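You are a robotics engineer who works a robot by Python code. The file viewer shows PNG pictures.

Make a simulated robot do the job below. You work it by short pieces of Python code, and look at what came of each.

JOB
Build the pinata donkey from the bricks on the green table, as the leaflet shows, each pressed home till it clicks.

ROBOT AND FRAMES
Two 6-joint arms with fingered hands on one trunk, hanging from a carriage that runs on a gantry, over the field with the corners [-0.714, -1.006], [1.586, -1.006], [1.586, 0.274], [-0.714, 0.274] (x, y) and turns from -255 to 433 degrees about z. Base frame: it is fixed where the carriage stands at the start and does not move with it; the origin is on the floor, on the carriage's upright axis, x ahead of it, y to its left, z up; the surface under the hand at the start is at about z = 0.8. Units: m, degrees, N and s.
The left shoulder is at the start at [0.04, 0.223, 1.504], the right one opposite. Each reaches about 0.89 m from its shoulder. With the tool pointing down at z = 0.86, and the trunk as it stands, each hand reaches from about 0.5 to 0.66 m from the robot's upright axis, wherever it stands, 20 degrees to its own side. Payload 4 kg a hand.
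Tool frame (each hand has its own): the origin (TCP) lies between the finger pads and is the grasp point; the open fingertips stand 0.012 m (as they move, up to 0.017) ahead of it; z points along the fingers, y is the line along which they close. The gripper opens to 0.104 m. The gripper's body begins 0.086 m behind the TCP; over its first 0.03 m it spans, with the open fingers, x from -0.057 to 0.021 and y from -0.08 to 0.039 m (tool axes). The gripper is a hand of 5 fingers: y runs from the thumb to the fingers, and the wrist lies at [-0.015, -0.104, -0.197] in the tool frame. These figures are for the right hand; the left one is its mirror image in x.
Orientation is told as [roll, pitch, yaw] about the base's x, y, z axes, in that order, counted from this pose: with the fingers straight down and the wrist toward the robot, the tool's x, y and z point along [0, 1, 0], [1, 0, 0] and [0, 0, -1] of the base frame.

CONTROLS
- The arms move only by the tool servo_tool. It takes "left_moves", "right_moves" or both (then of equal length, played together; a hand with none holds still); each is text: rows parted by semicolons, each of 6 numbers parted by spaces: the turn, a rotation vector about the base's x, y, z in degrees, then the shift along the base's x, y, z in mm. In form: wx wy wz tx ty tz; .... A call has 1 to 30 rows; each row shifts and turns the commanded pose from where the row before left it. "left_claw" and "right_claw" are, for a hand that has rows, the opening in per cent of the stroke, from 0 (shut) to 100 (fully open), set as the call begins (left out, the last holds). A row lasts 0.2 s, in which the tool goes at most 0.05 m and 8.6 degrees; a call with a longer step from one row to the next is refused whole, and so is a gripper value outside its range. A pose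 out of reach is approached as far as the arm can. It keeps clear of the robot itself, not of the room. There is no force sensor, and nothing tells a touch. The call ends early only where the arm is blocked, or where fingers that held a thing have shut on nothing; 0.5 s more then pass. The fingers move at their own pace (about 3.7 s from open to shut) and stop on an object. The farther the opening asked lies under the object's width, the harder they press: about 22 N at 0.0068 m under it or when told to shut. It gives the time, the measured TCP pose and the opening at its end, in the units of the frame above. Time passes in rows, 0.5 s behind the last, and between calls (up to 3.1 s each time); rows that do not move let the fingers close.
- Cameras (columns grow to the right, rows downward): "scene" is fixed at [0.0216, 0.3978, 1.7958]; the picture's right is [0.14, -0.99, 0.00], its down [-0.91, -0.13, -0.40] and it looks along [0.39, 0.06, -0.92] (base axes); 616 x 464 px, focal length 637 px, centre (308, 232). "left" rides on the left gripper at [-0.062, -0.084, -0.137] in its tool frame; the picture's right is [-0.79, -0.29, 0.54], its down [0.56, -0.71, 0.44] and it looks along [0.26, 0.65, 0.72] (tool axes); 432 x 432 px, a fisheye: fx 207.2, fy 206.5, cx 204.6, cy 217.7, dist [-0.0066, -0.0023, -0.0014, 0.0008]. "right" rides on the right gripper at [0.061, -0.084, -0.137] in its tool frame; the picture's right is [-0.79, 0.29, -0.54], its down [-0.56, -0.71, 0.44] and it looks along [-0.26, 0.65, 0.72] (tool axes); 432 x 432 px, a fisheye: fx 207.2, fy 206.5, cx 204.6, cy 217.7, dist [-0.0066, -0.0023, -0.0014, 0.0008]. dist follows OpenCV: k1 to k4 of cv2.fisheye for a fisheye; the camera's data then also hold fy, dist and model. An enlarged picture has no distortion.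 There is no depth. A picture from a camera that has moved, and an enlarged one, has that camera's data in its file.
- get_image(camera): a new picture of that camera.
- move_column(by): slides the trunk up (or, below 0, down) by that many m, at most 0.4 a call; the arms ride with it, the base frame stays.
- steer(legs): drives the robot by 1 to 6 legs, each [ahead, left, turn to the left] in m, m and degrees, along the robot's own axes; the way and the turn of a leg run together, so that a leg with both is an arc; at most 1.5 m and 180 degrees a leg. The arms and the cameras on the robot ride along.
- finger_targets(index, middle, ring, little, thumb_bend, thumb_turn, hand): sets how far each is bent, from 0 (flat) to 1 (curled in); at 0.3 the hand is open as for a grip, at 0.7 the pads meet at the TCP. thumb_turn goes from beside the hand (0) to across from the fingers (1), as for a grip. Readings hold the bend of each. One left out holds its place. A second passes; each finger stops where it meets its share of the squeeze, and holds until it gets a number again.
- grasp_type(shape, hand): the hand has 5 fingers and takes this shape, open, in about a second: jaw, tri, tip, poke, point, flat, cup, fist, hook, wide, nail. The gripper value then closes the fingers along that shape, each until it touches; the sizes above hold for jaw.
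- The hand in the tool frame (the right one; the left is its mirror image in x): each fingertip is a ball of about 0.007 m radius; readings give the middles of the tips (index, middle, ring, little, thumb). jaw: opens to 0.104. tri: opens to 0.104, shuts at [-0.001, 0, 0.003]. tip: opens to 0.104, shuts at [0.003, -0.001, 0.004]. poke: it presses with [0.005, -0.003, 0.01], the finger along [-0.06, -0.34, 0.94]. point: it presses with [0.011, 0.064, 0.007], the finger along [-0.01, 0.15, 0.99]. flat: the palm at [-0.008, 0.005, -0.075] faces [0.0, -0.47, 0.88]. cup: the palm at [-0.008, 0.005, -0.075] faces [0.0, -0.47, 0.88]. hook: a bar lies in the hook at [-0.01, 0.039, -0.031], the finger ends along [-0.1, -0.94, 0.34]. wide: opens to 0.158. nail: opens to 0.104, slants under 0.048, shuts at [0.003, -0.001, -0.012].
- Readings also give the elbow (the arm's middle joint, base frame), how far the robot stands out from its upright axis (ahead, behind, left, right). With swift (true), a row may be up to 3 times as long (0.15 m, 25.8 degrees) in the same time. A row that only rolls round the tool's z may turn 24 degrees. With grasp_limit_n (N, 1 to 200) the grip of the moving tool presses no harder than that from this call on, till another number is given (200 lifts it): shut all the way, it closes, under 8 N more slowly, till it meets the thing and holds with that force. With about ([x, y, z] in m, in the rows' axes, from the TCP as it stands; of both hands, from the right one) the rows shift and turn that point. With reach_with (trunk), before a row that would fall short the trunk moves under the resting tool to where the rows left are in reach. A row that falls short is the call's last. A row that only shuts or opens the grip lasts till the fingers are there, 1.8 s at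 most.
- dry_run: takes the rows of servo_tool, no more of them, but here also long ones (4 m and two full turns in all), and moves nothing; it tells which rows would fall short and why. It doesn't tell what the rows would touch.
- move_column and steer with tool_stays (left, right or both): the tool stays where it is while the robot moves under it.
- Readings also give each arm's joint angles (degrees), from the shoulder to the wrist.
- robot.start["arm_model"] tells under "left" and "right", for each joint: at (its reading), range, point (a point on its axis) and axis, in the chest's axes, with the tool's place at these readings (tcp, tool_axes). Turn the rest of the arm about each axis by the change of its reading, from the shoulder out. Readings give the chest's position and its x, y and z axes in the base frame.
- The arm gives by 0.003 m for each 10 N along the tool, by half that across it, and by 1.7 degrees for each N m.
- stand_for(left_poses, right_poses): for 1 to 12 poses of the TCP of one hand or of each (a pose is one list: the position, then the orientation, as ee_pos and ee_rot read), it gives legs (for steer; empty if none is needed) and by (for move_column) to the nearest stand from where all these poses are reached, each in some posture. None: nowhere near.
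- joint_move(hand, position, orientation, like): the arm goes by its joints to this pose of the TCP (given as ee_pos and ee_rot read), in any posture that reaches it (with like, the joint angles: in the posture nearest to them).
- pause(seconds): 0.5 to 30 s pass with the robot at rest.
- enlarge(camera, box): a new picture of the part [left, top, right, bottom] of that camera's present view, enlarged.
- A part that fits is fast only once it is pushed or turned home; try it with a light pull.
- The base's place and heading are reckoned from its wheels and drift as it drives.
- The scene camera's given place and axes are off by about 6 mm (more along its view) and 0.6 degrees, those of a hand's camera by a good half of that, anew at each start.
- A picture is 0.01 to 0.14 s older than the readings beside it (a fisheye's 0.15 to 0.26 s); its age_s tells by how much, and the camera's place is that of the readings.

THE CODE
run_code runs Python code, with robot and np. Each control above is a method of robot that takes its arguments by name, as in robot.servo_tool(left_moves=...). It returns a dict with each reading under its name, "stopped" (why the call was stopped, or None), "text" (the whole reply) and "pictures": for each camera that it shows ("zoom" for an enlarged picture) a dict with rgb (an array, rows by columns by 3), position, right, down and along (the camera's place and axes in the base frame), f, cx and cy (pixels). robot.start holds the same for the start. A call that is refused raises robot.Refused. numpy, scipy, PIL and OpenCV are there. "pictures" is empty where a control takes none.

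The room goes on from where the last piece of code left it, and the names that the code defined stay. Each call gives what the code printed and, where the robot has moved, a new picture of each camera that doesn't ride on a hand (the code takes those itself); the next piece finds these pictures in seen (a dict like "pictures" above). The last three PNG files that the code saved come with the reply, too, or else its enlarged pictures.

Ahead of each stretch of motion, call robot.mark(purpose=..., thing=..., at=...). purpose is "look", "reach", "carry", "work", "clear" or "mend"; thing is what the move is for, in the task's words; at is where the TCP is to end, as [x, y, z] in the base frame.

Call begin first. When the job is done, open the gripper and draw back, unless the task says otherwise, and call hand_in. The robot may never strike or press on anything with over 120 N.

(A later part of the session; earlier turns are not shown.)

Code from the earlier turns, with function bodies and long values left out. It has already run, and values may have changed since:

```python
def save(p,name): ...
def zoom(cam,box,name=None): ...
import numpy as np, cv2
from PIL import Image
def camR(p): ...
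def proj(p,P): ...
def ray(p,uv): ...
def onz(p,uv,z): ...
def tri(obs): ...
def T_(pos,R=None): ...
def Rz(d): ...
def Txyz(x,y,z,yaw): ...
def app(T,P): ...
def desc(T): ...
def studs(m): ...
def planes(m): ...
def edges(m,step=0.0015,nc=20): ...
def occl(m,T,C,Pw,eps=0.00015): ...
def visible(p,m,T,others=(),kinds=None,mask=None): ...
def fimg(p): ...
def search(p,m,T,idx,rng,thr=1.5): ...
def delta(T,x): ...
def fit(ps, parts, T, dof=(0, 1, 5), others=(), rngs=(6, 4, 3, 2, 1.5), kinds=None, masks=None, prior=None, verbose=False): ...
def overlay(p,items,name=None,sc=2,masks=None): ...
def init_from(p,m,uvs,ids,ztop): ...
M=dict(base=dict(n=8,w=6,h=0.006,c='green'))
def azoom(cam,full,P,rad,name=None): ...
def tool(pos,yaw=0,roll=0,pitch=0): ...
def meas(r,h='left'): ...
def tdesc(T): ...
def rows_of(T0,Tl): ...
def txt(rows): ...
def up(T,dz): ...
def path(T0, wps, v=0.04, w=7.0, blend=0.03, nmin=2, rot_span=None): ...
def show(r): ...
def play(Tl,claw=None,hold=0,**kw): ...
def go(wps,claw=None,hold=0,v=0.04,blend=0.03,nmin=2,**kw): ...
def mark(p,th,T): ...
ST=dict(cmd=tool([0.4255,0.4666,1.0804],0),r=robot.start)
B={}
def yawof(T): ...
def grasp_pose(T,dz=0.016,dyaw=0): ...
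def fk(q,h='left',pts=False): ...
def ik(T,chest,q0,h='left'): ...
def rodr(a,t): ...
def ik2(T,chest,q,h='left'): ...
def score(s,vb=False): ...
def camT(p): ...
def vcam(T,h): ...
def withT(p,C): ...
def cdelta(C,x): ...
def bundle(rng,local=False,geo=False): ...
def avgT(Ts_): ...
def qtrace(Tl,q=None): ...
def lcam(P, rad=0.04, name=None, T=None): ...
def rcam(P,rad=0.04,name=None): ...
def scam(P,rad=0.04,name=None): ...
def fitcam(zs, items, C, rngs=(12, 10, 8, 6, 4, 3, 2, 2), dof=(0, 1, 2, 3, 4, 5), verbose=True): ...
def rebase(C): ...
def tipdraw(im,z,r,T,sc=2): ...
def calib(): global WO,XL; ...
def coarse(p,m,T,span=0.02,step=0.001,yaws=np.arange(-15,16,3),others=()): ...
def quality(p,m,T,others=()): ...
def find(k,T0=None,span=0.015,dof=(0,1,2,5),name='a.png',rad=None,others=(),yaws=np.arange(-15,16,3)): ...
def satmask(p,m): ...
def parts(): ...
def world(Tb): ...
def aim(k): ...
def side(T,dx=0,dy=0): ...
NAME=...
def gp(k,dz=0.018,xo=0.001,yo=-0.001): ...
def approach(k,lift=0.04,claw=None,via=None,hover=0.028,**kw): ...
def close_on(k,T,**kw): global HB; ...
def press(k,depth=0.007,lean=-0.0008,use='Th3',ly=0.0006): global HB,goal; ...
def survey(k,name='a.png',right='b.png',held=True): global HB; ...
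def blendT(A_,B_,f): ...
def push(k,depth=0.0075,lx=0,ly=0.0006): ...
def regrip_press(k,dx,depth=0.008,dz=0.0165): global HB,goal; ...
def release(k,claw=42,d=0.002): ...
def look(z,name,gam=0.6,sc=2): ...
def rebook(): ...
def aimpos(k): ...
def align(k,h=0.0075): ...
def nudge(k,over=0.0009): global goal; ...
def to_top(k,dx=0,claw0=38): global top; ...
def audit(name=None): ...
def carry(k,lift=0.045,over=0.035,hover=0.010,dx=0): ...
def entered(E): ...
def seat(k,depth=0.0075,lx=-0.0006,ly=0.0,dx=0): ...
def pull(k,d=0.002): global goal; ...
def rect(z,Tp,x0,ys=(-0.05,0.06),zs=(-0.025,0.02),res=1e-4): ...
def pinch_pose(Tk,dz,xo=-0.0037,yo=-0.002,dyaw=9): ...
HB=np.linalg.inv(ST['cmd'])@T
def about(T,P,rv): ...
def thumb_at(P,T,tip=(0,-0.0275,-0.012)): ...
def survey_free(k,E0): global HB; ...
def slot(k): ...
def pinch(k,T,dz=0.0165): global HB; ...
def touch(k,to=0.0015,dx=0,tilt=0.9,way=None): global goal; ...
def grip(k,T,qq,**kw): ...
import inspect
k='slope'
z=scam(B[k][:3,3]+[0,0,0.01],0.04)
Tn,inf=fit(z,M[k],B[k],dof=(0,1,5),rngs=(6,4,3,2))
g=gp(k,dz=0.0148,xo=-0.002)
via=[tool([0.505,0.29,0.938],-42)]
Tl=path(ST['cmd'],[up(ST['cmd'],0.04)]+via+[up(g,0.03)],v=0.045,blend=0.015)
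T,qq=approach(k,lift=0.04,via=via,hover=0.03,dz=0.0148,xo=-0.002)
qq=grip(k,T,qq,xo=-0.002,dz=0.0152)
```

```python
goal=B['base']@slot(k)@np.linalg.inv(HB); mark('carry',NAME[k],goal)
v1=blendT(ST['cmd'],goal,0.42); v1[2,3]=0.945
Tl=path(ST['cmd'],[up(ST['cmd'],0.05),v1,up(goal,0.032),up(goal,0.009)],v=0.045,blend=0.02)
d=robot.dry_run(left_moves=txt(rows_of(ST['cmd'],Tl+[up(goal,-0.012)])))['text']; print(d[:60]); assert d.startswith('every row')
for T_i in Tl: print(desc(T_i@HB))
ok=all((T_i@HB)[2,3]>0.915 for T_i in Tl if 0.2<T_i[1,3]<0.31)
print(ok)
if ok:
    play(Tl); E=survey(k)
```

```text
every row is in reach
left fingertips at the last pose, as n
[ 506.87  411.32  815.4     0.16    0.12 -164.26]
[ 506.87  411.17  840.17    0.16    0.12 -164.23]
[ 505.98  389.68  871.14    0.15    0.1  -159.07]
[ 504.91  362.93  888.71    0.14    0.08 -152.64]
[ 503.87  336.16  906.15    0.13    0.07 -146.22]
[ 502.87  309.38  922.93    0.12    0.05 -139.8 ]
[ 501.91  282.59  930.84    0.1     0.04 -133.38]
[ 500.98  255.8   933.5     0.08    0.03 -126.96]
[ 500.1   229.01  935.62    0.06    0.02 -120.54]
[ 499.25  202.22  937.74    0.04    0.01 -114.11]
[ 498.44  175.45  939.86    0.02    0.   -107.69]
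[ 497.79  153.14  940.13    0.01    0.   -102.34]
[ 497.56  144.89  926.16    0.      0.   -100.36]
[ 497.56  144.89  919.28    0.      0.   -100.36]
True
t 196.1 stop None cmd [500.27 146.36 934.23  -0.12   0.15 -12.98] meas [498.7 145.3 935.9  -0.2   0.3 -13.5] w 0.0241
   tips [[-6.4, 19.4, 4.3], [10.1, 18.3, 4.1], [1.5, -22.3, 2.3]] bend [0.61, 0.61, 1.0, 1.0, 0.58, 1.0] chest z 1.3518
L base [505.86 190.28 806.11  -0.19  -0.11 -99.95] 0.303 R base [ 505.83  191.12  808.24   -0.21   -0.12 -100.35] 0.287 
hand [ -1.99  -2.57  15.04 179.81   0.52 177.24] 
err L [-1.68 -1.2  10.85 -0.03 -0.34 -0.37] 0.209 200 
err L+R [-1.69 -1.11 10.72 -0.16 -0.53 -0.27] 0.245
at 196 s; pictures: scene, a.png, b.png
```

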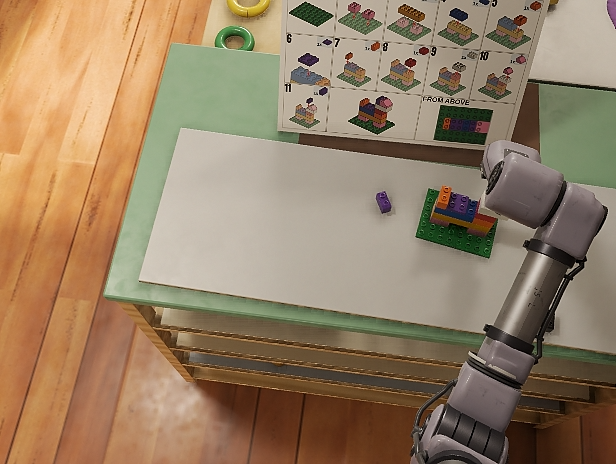

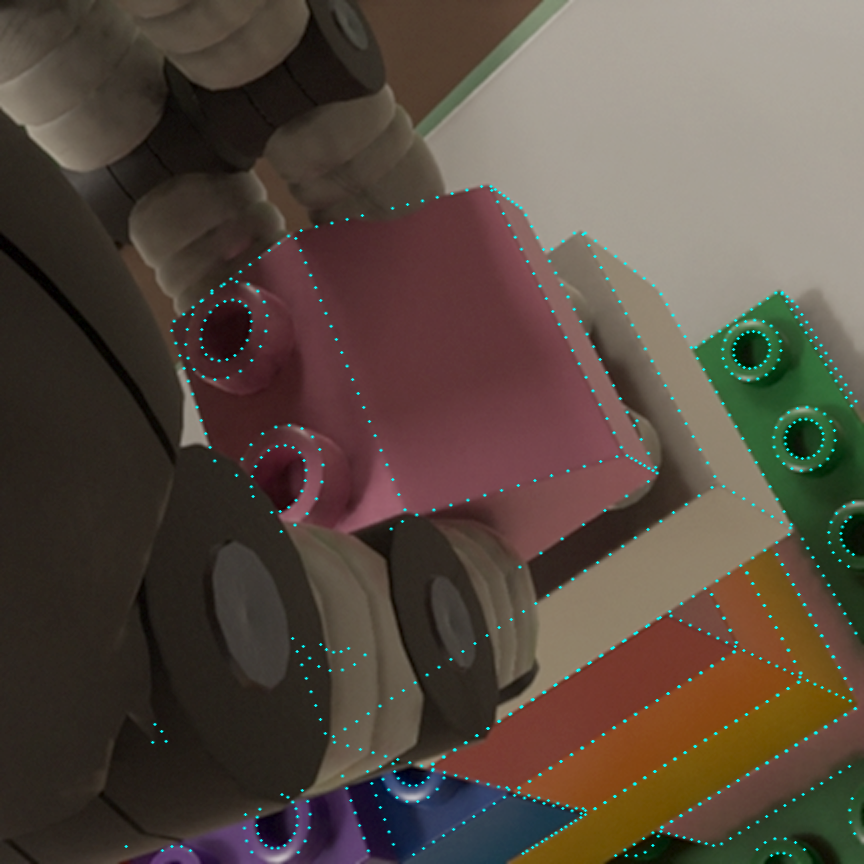

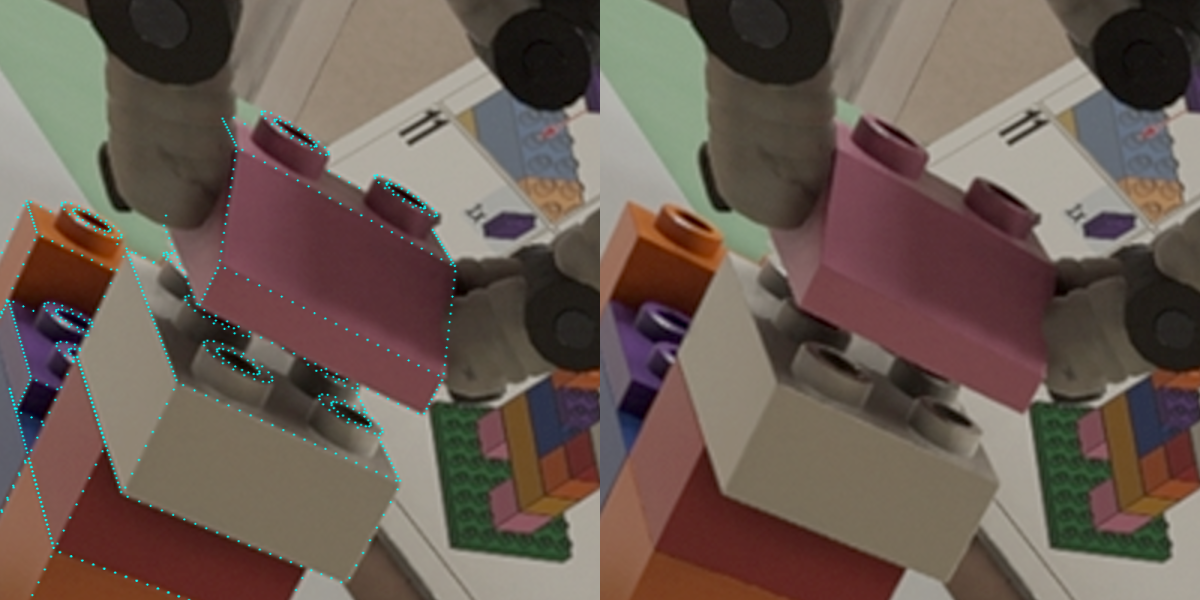

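```python
E=seat(k,depth=0.0078,lx=-0.0006,ly=0.0,dx=-0.0003)
```

```text
t 197.7 stop None cmd [501.09 144.79 925.    -0.13   0.15 -12.98] meas [499.6 146.7 928.1  -0.1   0.3 -12.9] w 0.0242
   tips [[-6.4, 19.4, 4.3], [10.1, 18.3, 4.1], [1.5, -22.3, 2.3]] bend [0.61, 0.62, 1.0, 1.0, 0.58, 1.0] chest z 1.3519
L base [ 506.02  190.73  804.85   -0.34   -0.15 -100.57] 0.301 R base [ 505.67  191.22  808.11   -0.25   -0.14 -100.45] 0.277 
hand [ -1.72  -2.62  14.85 179.19   0.94 177.72] 
err L [ 0.02 -0.    3.13 -0.45 -0.71 -0.26] 0.227 199 
err L+R [-0.02  0.13  2.92 -0.62 -0.91 -0.12] 0.198
t 198.7 stop None cmd [501.19 145.38 915.7   -0.13   0.15 -12.98] meas [501.8 143.8 923.6  -0.1   0.  -12.9] w 0.0247
   tips [[-6.9, 17.6, 3.3], [9.5, 16.5, 4.7], [0.1, -23.1, 2.3]] bend [0.62, 0.63, 1.0, 1.0, 0.57, 1.0] chest z 1.352
L base [ 505.3   191.39  799.06   -0.49   -0.1  -100.59] 0.291 R base [ 505.53  191.19  808.08   -0.28   -0.1  -100.41] 0.281 
hand [ -1.98  -3.14  14.33 179.42   0.54 177.4 ] 
err L [ 0.26 -0.48  0.74 -0.47 -0.2   0.09] 0.233 205 
err L+R [ 0.04  0.19 -0.03 -0.25 -0.56  0.21] 0.276
at 199 s; pictures: scene, a.png, b.png
```

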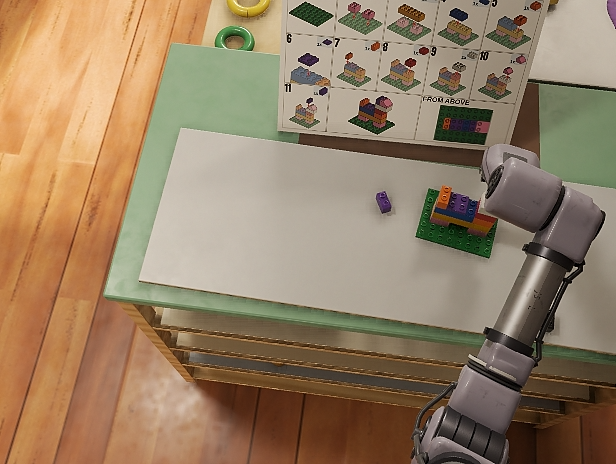

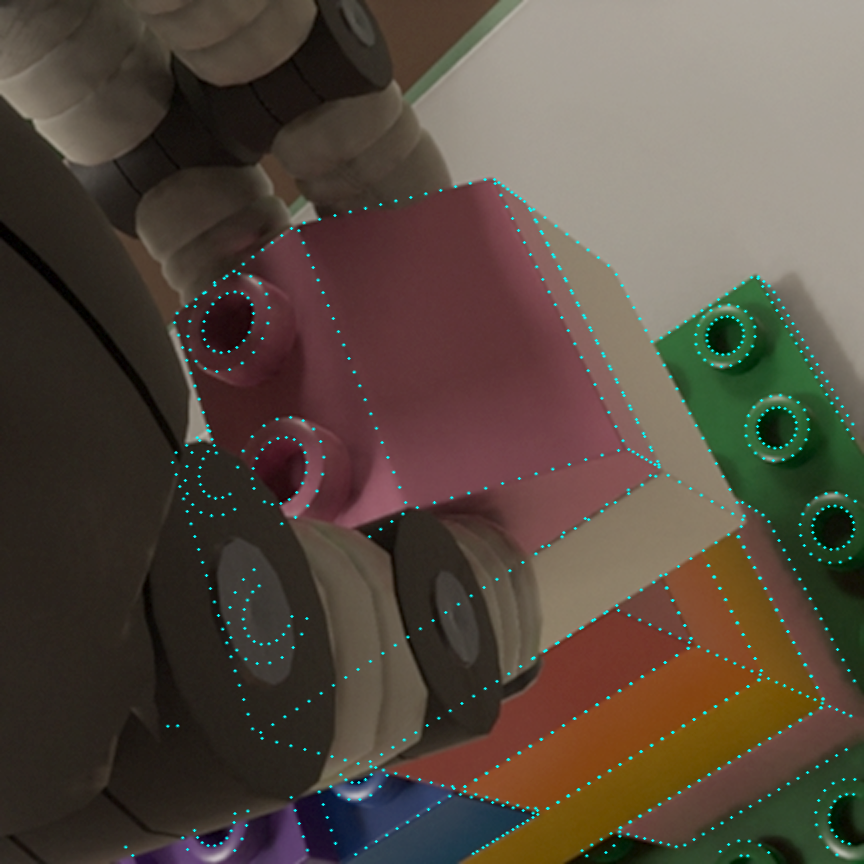

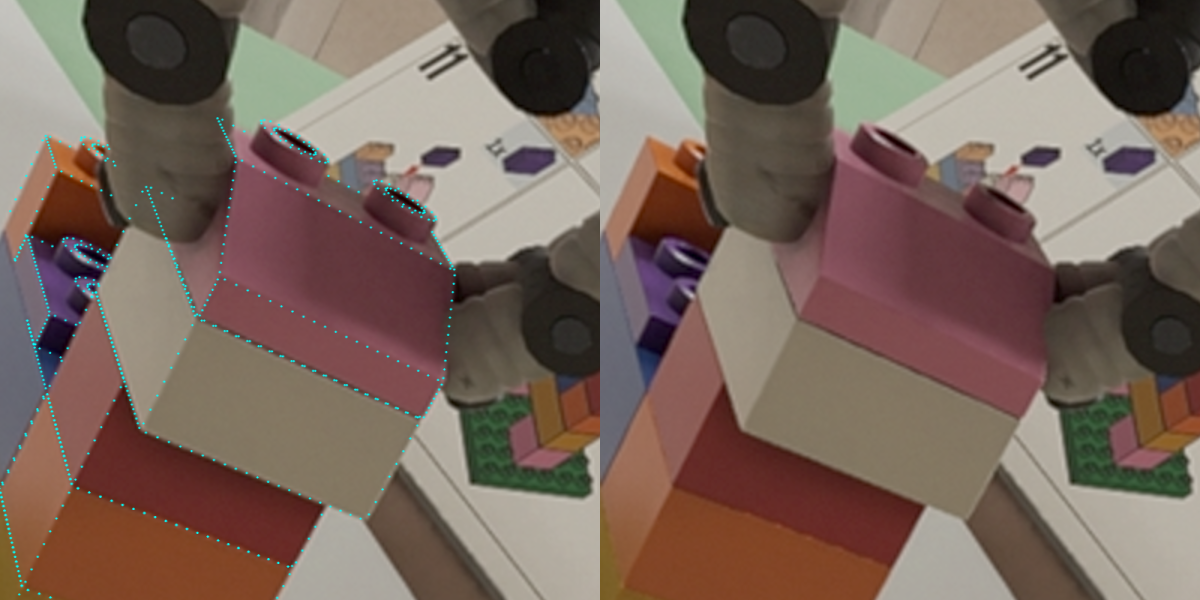

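```python
P=app(B['base']@slot(k),np.array([[0.012,-0.004,0.0]]))[0]
z=rcam(P,0.024); Image.fromarray(overlay(z,[])).save('a.png')
P=app(ST['Tb']@slot(k),np.array([[0.012,-0.008,0.0]]))[0]
z=lcam(P,0.02); Image.fromarray(overlay(z,[])).save('b.png')
```

```text
at 199 s; pictures: a.png, b.png
```

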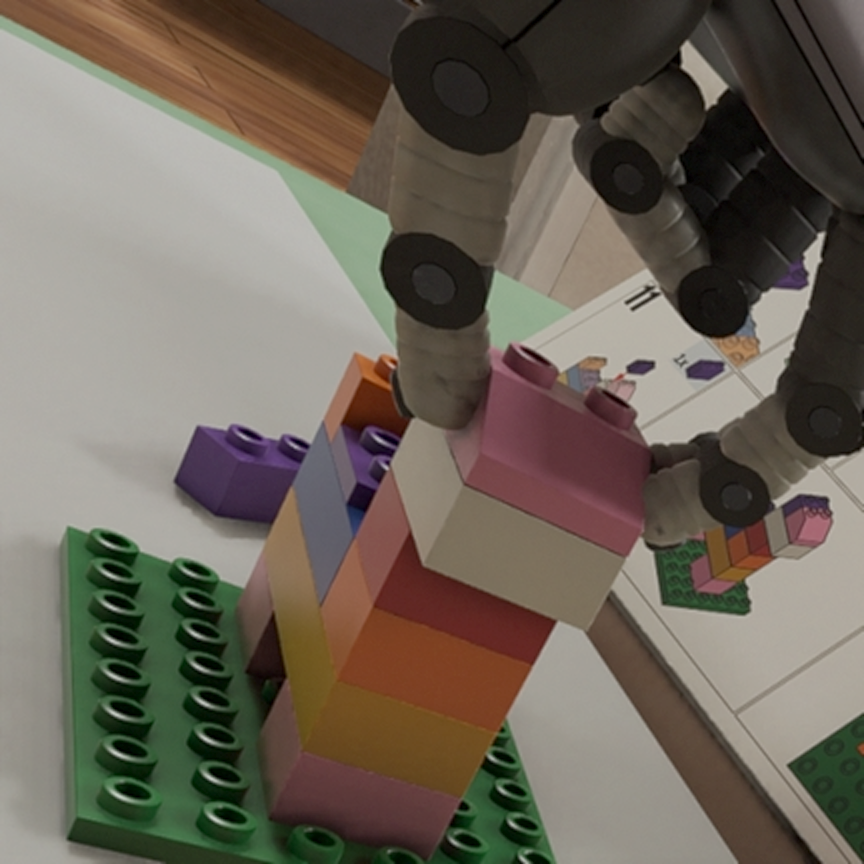

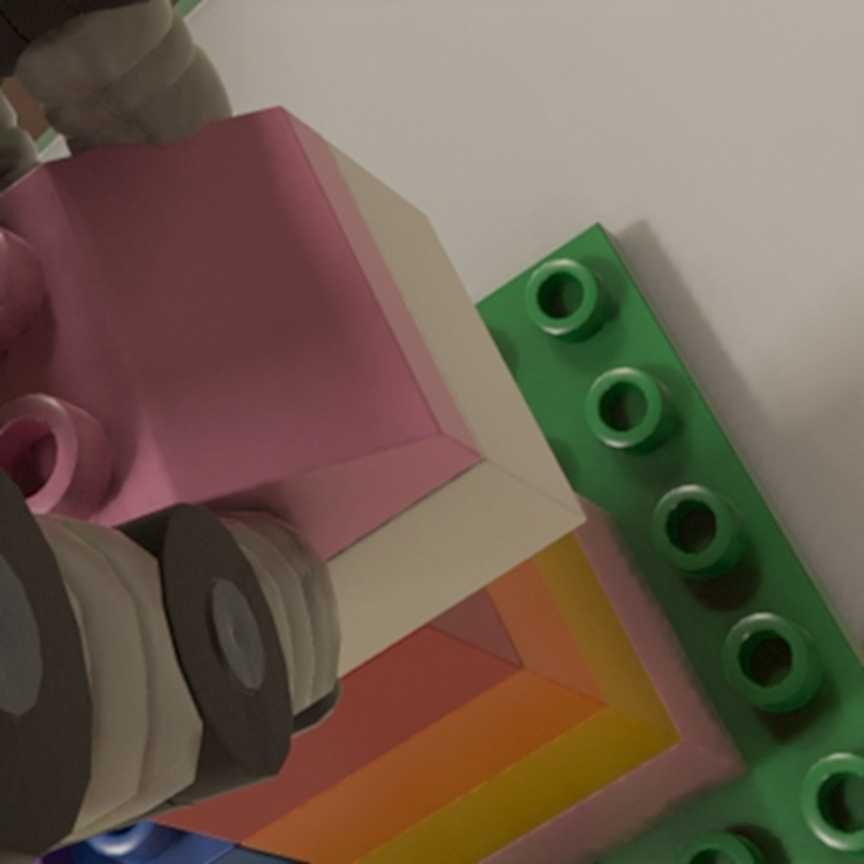

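```python
P=ST['cmd'][:3,3].copy()
end=up(about(ST['cmd'],P,[0.25,0.6,0]),-0.002)
mark('work','press home: '+NAME[k],goal)
play([blendT(ST['cmd'],end,0.5),end]); E=survey(k)
```

```text
t 199.4 stop None cmd [501.19 145.38 913.7    0.48  -0.07 -12.98] meas [502.3 143.5 923.1   0.3  -0.2 -12.8] w 0.025
   tips [[-6.9, 17.6, 3.3], [9.9, 16.7, 3.2], [0.1, -23.1, 2.3]] bend [0.63, 0.63, 1.0, 1.0, 0.57, 1.0] chest z 1.3519
L base [ 504.9   192.45  798.15   -0.5     0.4  -100.6 ] 0.288 R base [ 505.23  191.06  808.17   -0.34   -0.12 -100.41] 0.291 
hand [ -2.04  -3.76  13.82 179.13   0.4  177.43] 
err L [ 0.13 -0.26  0.38 -0.28  0.18  0.04] 0.261 201 
err L+R [ 0.    0.21 -0.21 -0.28 -0.32  0.19] 0.239
at 199 s; pictures: scene, a.png, b.png
```

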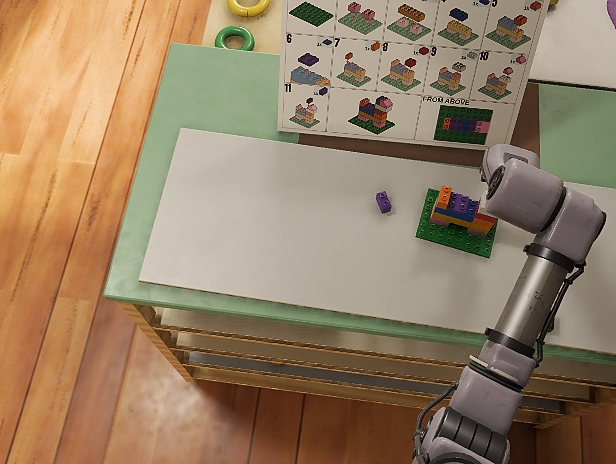

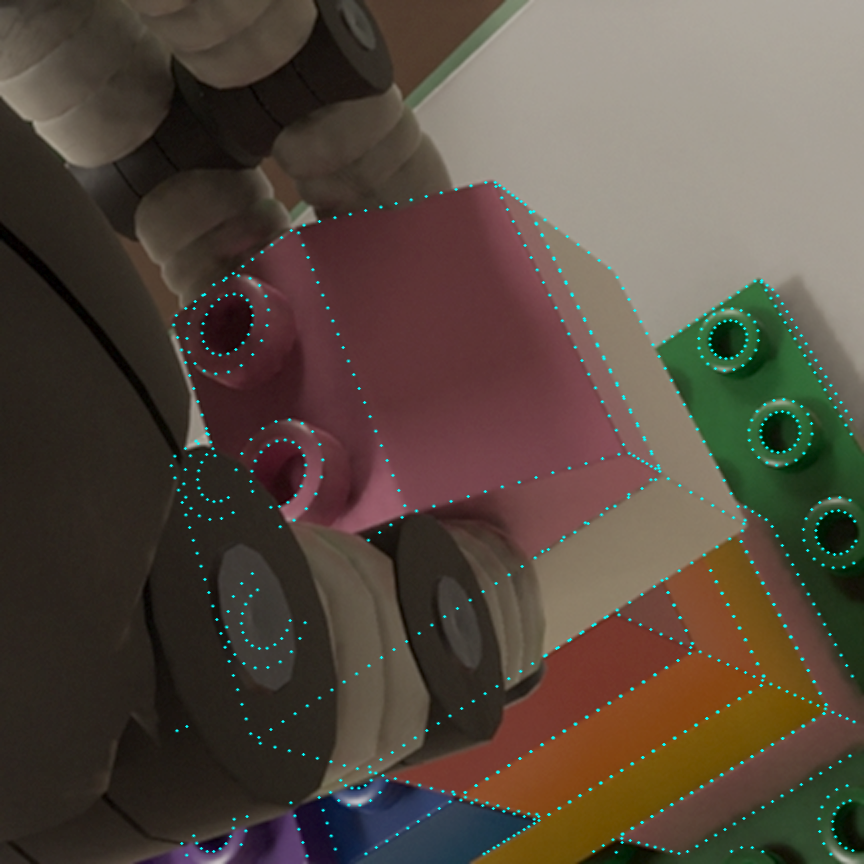

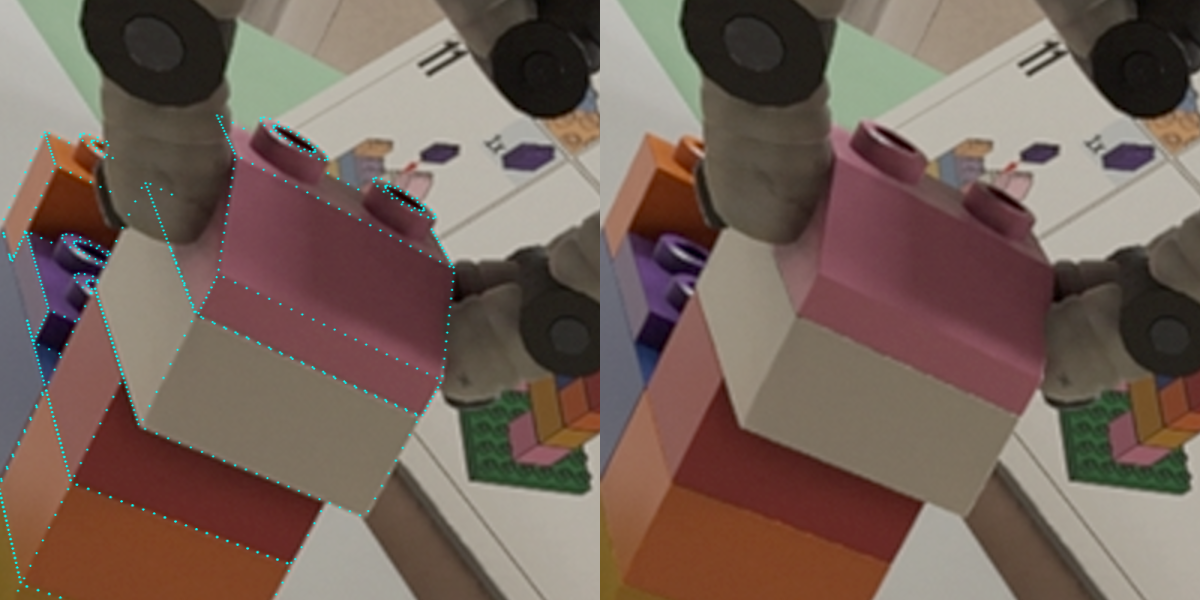

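```python
E=pull(k,d=0.0012)
if abs(E[2,3])<0.0007:
    E=release(k,d=0.0008); rebook()
```

```text
t 200.0 stop None cmd [501.49 145.33 925.16   0.48  -0.07 -12.98] meas [499.  146.  923.7   0.3   0.  -13.4] w 0.0245
   tips [[-6.9, 17.6, 3.3], [10.4, 17.9, 4.2], [0.1, -23.1, 2.3]] bend [0.62, 0.62, 1.0, 1.0, 0.57, 1.0] chest z 1.3515
L base [ 505.06  191.77  808.57   -0.6     0.07 -100.23] 0.289 R base [ 505.26  191.1   808.29   -0.26   -0.14 -100.41] 0.286 
hand [ -2.06  -3.34  14.51 179.17   0.71 177.13] 
err L [ 0.17 -0.41  0.51 -0.3   0.04  0.04] 0.201 202 
err L+R [-0.02  0.16 -0.15 -0.14 -0.31  0.11] 0.236
t 201.3 stop None cmd [501.49 145.33 924.06   0.48  -0.07 -12.98] meas [499.1 146.4 924.    0.3  -0.1 -13.4] w 0.0427
   tips [[-7.7, 28.6, 4.3], [10.3, 28.7, 3.8], [0.5, -31.2, 2.8]] bend [0.54, 0.53, 0.98, 0.99, 0.54, 1.0] chest z 1.3518
L base [ 505.43  191.37  806.88   -0.57    0.06 -100.71] 0.295 R base [ 505.08  191.29  808.19   -0.24   -0.15 -101.01] 0.272 
hand [ -2.06  -3.34  14.51 179.17   0.71 177.13] 
err L [ 0.07 -0.1   0.09 -0.18 -0.39  0.11] 0.175 230 
err L+R [ 0.    0.11 -0.18 -0.1  -0.55  0.02] 0.227
rebook [-0.3534 -0.0813  1.1225]
at 201 s; pictures: scene, a.png, b.png
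```

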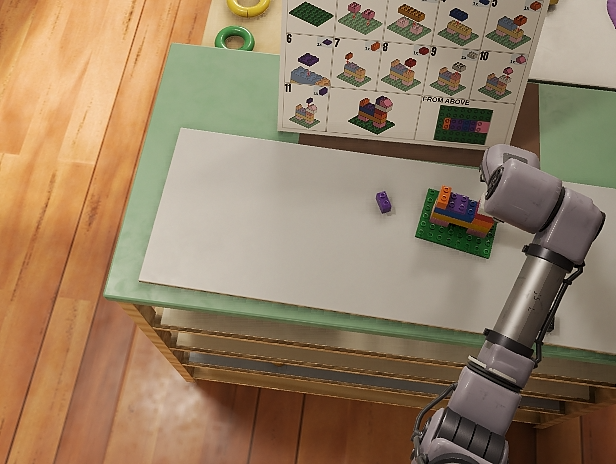

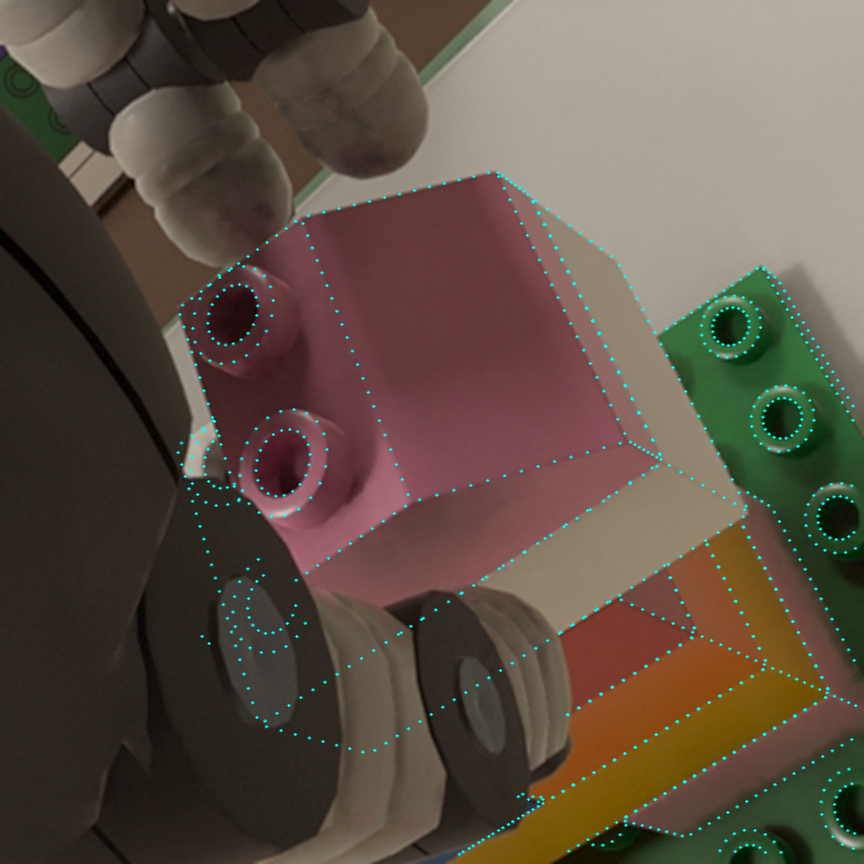

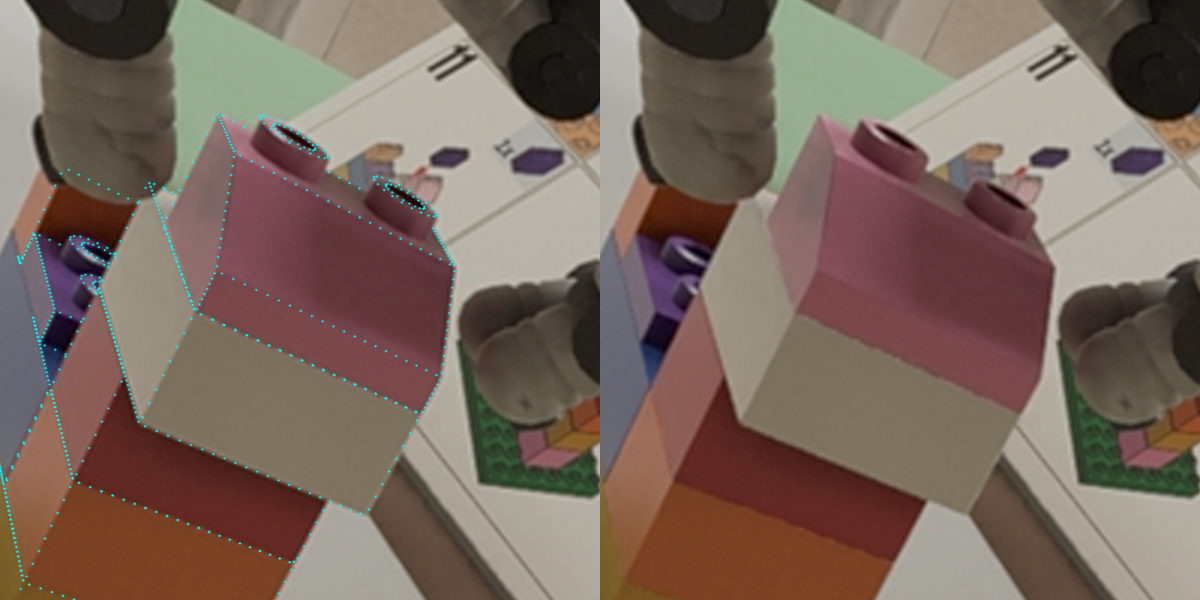

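```python
k='ear'
z=scam(B[k][:3,3]+[0,0,0.01],0.04); Tn,inf=fit(z,M[k],B[k],dof=(0,1,5),rngs=(6,4,3,2)); print(desc(B[k]),desc(Tn),inf['med']); overlay(z,[(M[k],Tn)],'a.png')
g=pinch_pose(B[k],0.0165,-0.0037,-0.001,9.5)
v1=tool([0.512,0.215,0.965],2)
v2=tool([0.522,0.30,0.925],26)
Tl=path(ST['cmd'],[up(ST['cmd'],0.042),v1,v2,up(g,0.03)],v=0.045,blend=0.015)
print(robot.dry_run(left_moves=txt(rows_of(ST['cmd'],Tl+[g])))['text'])
print(qtrace(Tl+[g]))
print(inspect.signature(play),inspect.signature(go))
```

```text
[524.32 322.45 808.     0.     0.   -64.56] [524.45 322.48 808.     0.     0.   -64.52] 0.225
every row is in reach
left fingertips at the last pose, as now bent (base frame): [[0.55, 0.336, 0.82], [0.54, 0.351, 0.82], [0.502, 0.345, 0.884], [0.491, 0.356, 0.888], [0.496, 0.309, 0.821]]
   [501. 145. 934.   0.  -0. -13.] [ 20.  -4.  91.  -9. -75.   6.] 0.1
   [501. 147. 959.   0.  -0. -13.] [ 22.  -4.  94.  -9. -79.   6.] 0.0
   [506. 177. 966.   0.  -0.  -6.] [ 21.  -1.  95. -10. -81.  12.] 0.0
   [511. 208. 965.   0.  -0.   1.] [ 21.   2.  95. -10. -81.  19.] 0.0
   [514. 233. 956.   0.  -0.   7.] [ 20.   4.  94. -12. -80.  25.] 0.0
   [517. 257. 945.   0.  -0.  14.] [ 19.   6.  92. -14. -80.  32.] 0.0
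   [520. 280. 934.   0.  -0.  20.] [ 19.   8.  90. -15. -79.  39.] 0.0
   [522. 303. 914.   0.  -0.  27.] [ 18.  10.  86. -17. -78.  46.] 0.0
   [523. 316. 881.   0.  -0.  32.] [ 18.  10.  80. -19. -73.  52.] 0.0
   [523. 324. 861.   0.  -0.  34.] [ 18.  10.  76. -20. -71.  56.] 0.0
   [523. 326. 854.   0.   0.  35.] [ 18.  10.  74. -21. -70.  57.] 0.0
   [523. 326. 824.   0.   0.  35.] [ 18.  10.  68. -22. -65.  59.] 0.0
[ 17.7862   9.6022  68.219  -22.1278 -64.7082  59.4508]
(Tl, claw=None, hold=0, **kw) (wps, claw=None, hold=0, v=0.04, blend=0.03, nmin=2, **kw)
at 201 s; pictures: scene, a.png
```

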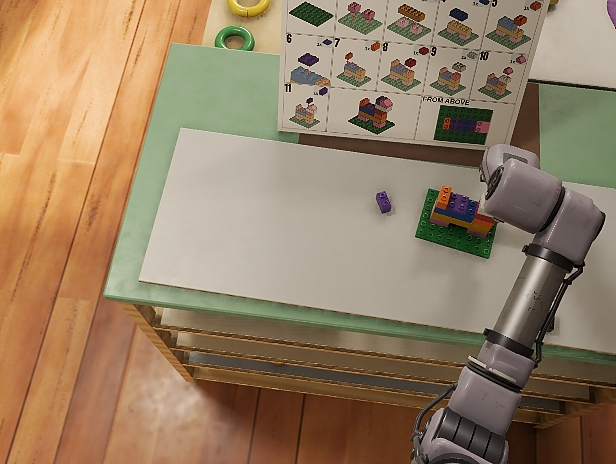

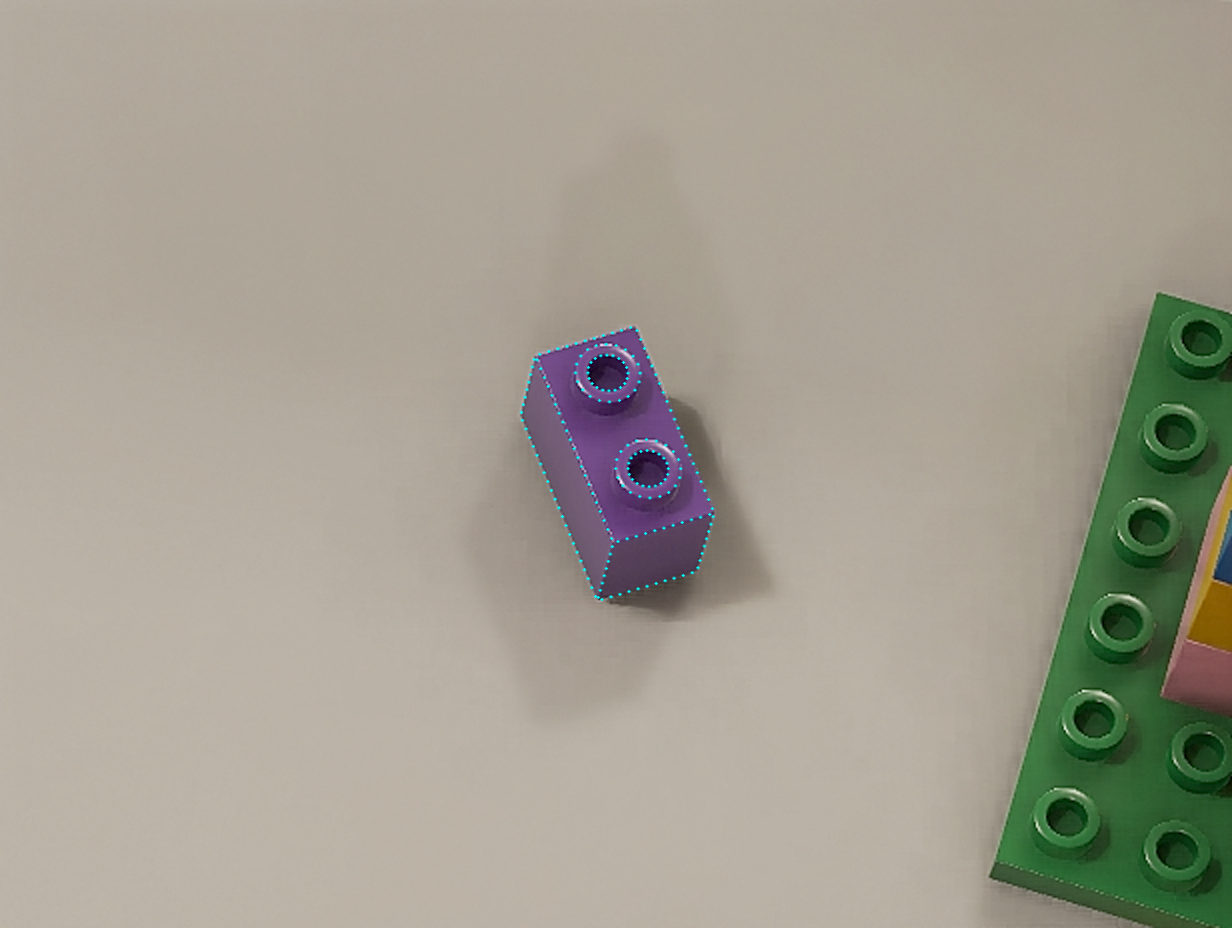

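```python
mark('reach',NAME[k],g)
play(path(ST['cmd'],[up(ST['cmd'],0.04),tool([0.505,0.172,0.967],-7)],v=0.03,blend=0.012))
ST['r']=robot.grasp_type(shape='tip',hand='left')
go([v1,v2,up(g,0.03)],claw=39,v=0.022,blend=0.02)
T,qq=find(k,rad=0.042)
print('in tool',desc(np.linalg.inv(ST['cmd'])@T))
zz=audit('b.png')
z=rcam(np.array([0.50,0.23,0.93]),0.16); Image.fromarray(overlay(z,[])).save('c.png')
```

```text
t 202.6 stop None cmd [505. 172. 967.   0.   0.  -7.] meas [505.5 172.7 966.5  -0.3  -0.1  -7. ] w 0.0432
   tips [[-7.7, 28.6, 4.3], [10.3, 28.7, 3.8], [0.2, -30.5, 2.8]] bend [0.54, 0.53, 0.95, 0.96, 0.54, 1.0] chest z 1.3518
t 206.7 stop None cmd [523.02 326.05 854.5    0.     0.    34.94] meas [523.5 326.6 853.   -0.3   0.2  34.9] w 0.0403
   tips [[-8.6, 26.9, 3.7], [9.6, -2.6, -47.0], [-0.3, -27.7, 1.7]] bend [0.55, 0.93, 0.95, 0.96, 0.54, 1.0] chest z 1.3518
ear [524.41 320.3  807.71   0.     0.   -64.14] shift [ 0.1 -2.1 -0.3] q 0.88 med 0.209 sd [0.027 0.061 0.109 0.071]
in tool [  -5.51   -2.15   46.79 -180.      0.   -170.92]
base [ 505.35  192.53  808.45    0.      0.   -101.03] 0.245 377
base [ 505.77  192.8   807.72    0.      0.   -101.05] 0.224 1433
   pinkA [ 0.01 -0.19  0.27 -0.64  0.72  0.47] 70 [0.1   0.238 0.142 0.264 0.108 0.079]
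   pinkB [ 0.65 -0.3   0.96 -0.8   0.4   0.62] 110 [0.074 0.166 0.13  0.389 0.216 0.185]
   yellow [0.28 0.07 0.57 0.07 0.06 0.26] 200 [0.044 0.064 0.076 0.087 0.121 0.045]
   blue [ 6.81 -1.32  2.94 -0.77 -0.01  0.04] 141 [1.073 2.672 1.125 0.303 0.2   0.122]
   orange [ 0.16  0.12  0.23 -0.52 -0.54  0.22] 106 [0.033 0.048 0.051 0.173 0.138 0.088]
   plate [-11.41   3.04  -3.92   1.46  -0.41   0.09] 34 [0.25  0.465 0.161 0.295 0.421 0.194]
   tail [-0.3   0.41  0.08 -0.74  1.14 -0.15] 80 [1.972 4.884 1.547 0.657 0.319 0.372]
   red [-0.1   0.28  0.39 -0.16  0.14  0.27] 84 [0.031 0.042 0.043 0.199 0.161 0.067]
   white [-0.18  0.49  0.17 -0.09 -0.13  0.18] 256 [0.031 0.026 0.031 0.059 0.099 0.044]
   slope [-0.07  0.57  0.19 -0.42 -0.6  -0.03] 491 [0.029 0.029 0.024 0.081 0.084 0.069]
at 207 s; pictures: scene, a.png, b.png, c.png
```

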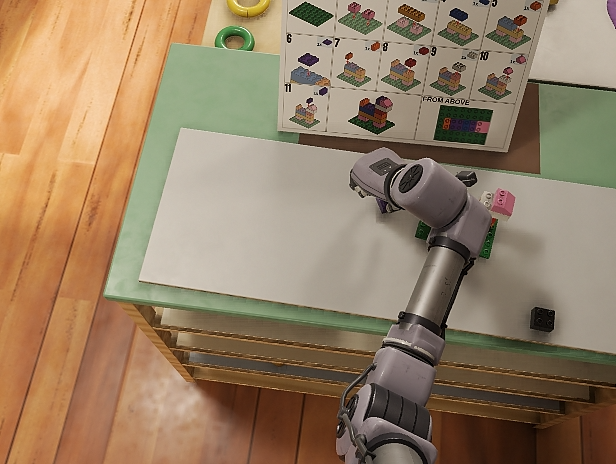

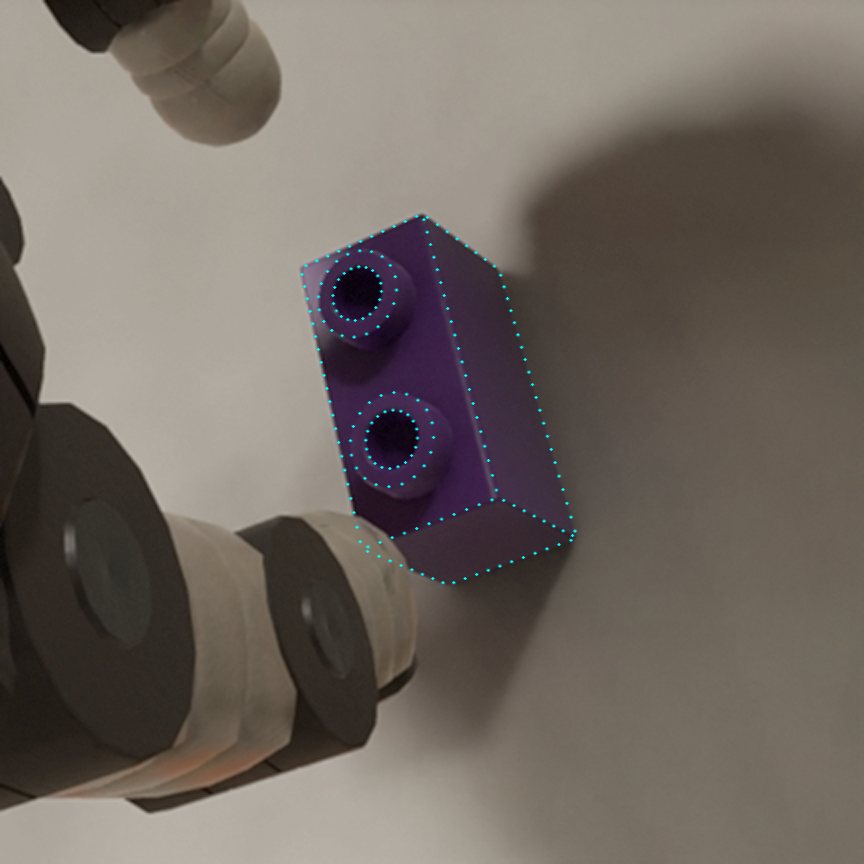

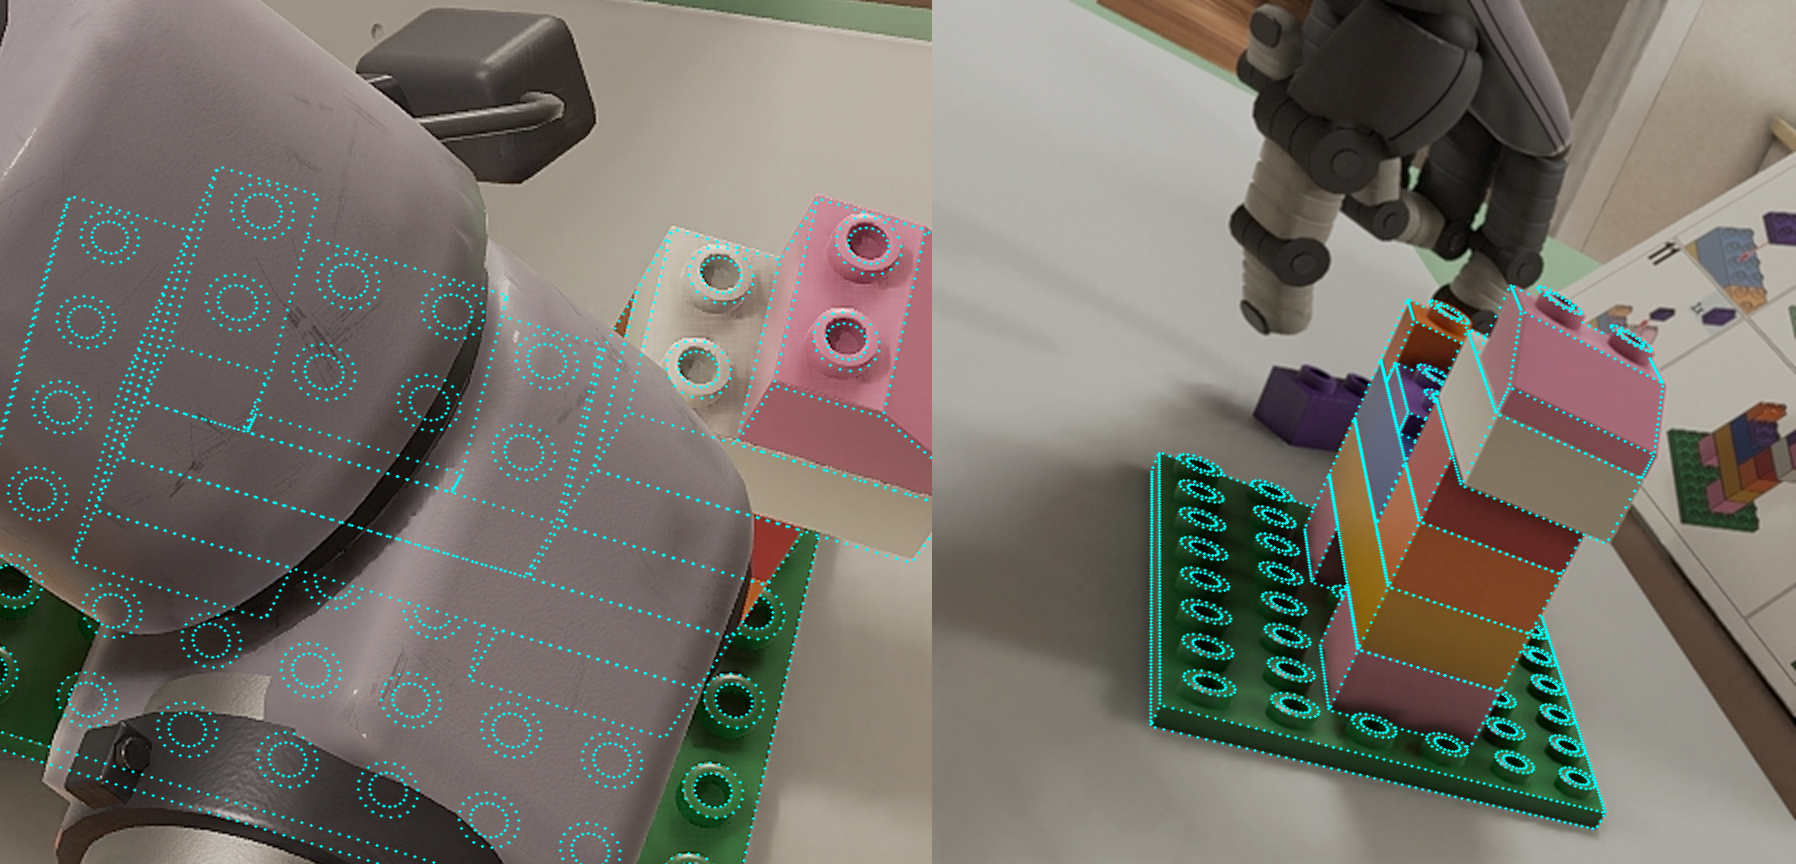

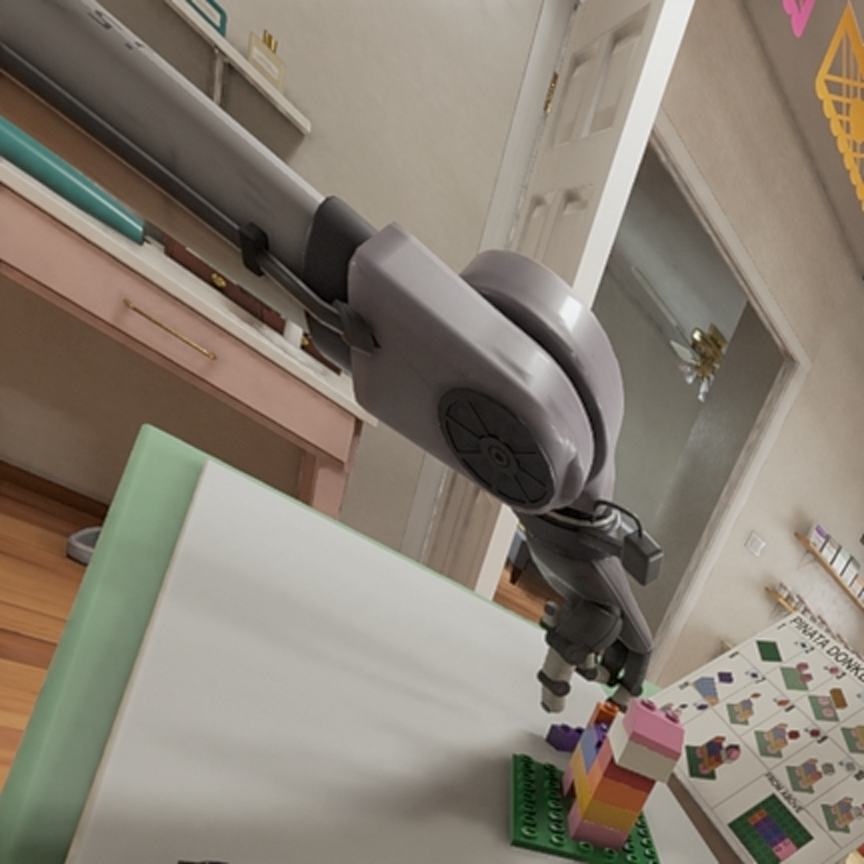

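```python
qq=pinch(k,T,dz=0.0165); print(desc(B['base']))
```

```text
t 207.9 stop None cmd [523.05 324.76 823.53   0.     0.    35.36] meas [522.2 324.7 822.8  -0.2   0.3  35.4] w 0.0403
   tips [[-8.6, 26.9, 3.7], [9.6, -2.6, -47.0], [-0.3, -27.7, 1.7]] bend [0.55, 0.93, 0.95, 0.96, 0.54, 1.0] chest z 1.3518
ear [524.74 320.06 806.19   0.     0.   -64.29] shift [ 0.4 -1.1 -0.8] q 0.87 med 0.243 sd [0.027 0.071 0.1   0.082]
in tool [  -4.81   -1.35   17.33  180.      0.   -170.35]
t 209.8 stop None cmd [523.83 323.94 822.69   0.     0.    35.36] meas [522.  323.7 821.   -0.2   0.2  35.3] w 0.0255
   tips [[-6.5, 18.3, 3.4], [9.8, -3.2, -56.0], [0.3, -22.4, 2.6]] bend [0.61, 0.99, 1.0, 1.0, 0.59, 1.0] chest z 1.3518
ear [523.44 320.74 808.8   -0.43   0.92 -67.69] shift [-1.3  0.7  2.6] q 0.81 med 0.175 sd [0.043 0.065 0.091 0.06  0.081 0.065]
in hand [  -2.39   -2.17   13.89  179.57   -0.92 -166.95]
[ 505.55  192.42  808.      0.      0.   -101.02]
at 210 s; pictures: scene, a.png, c.png
```

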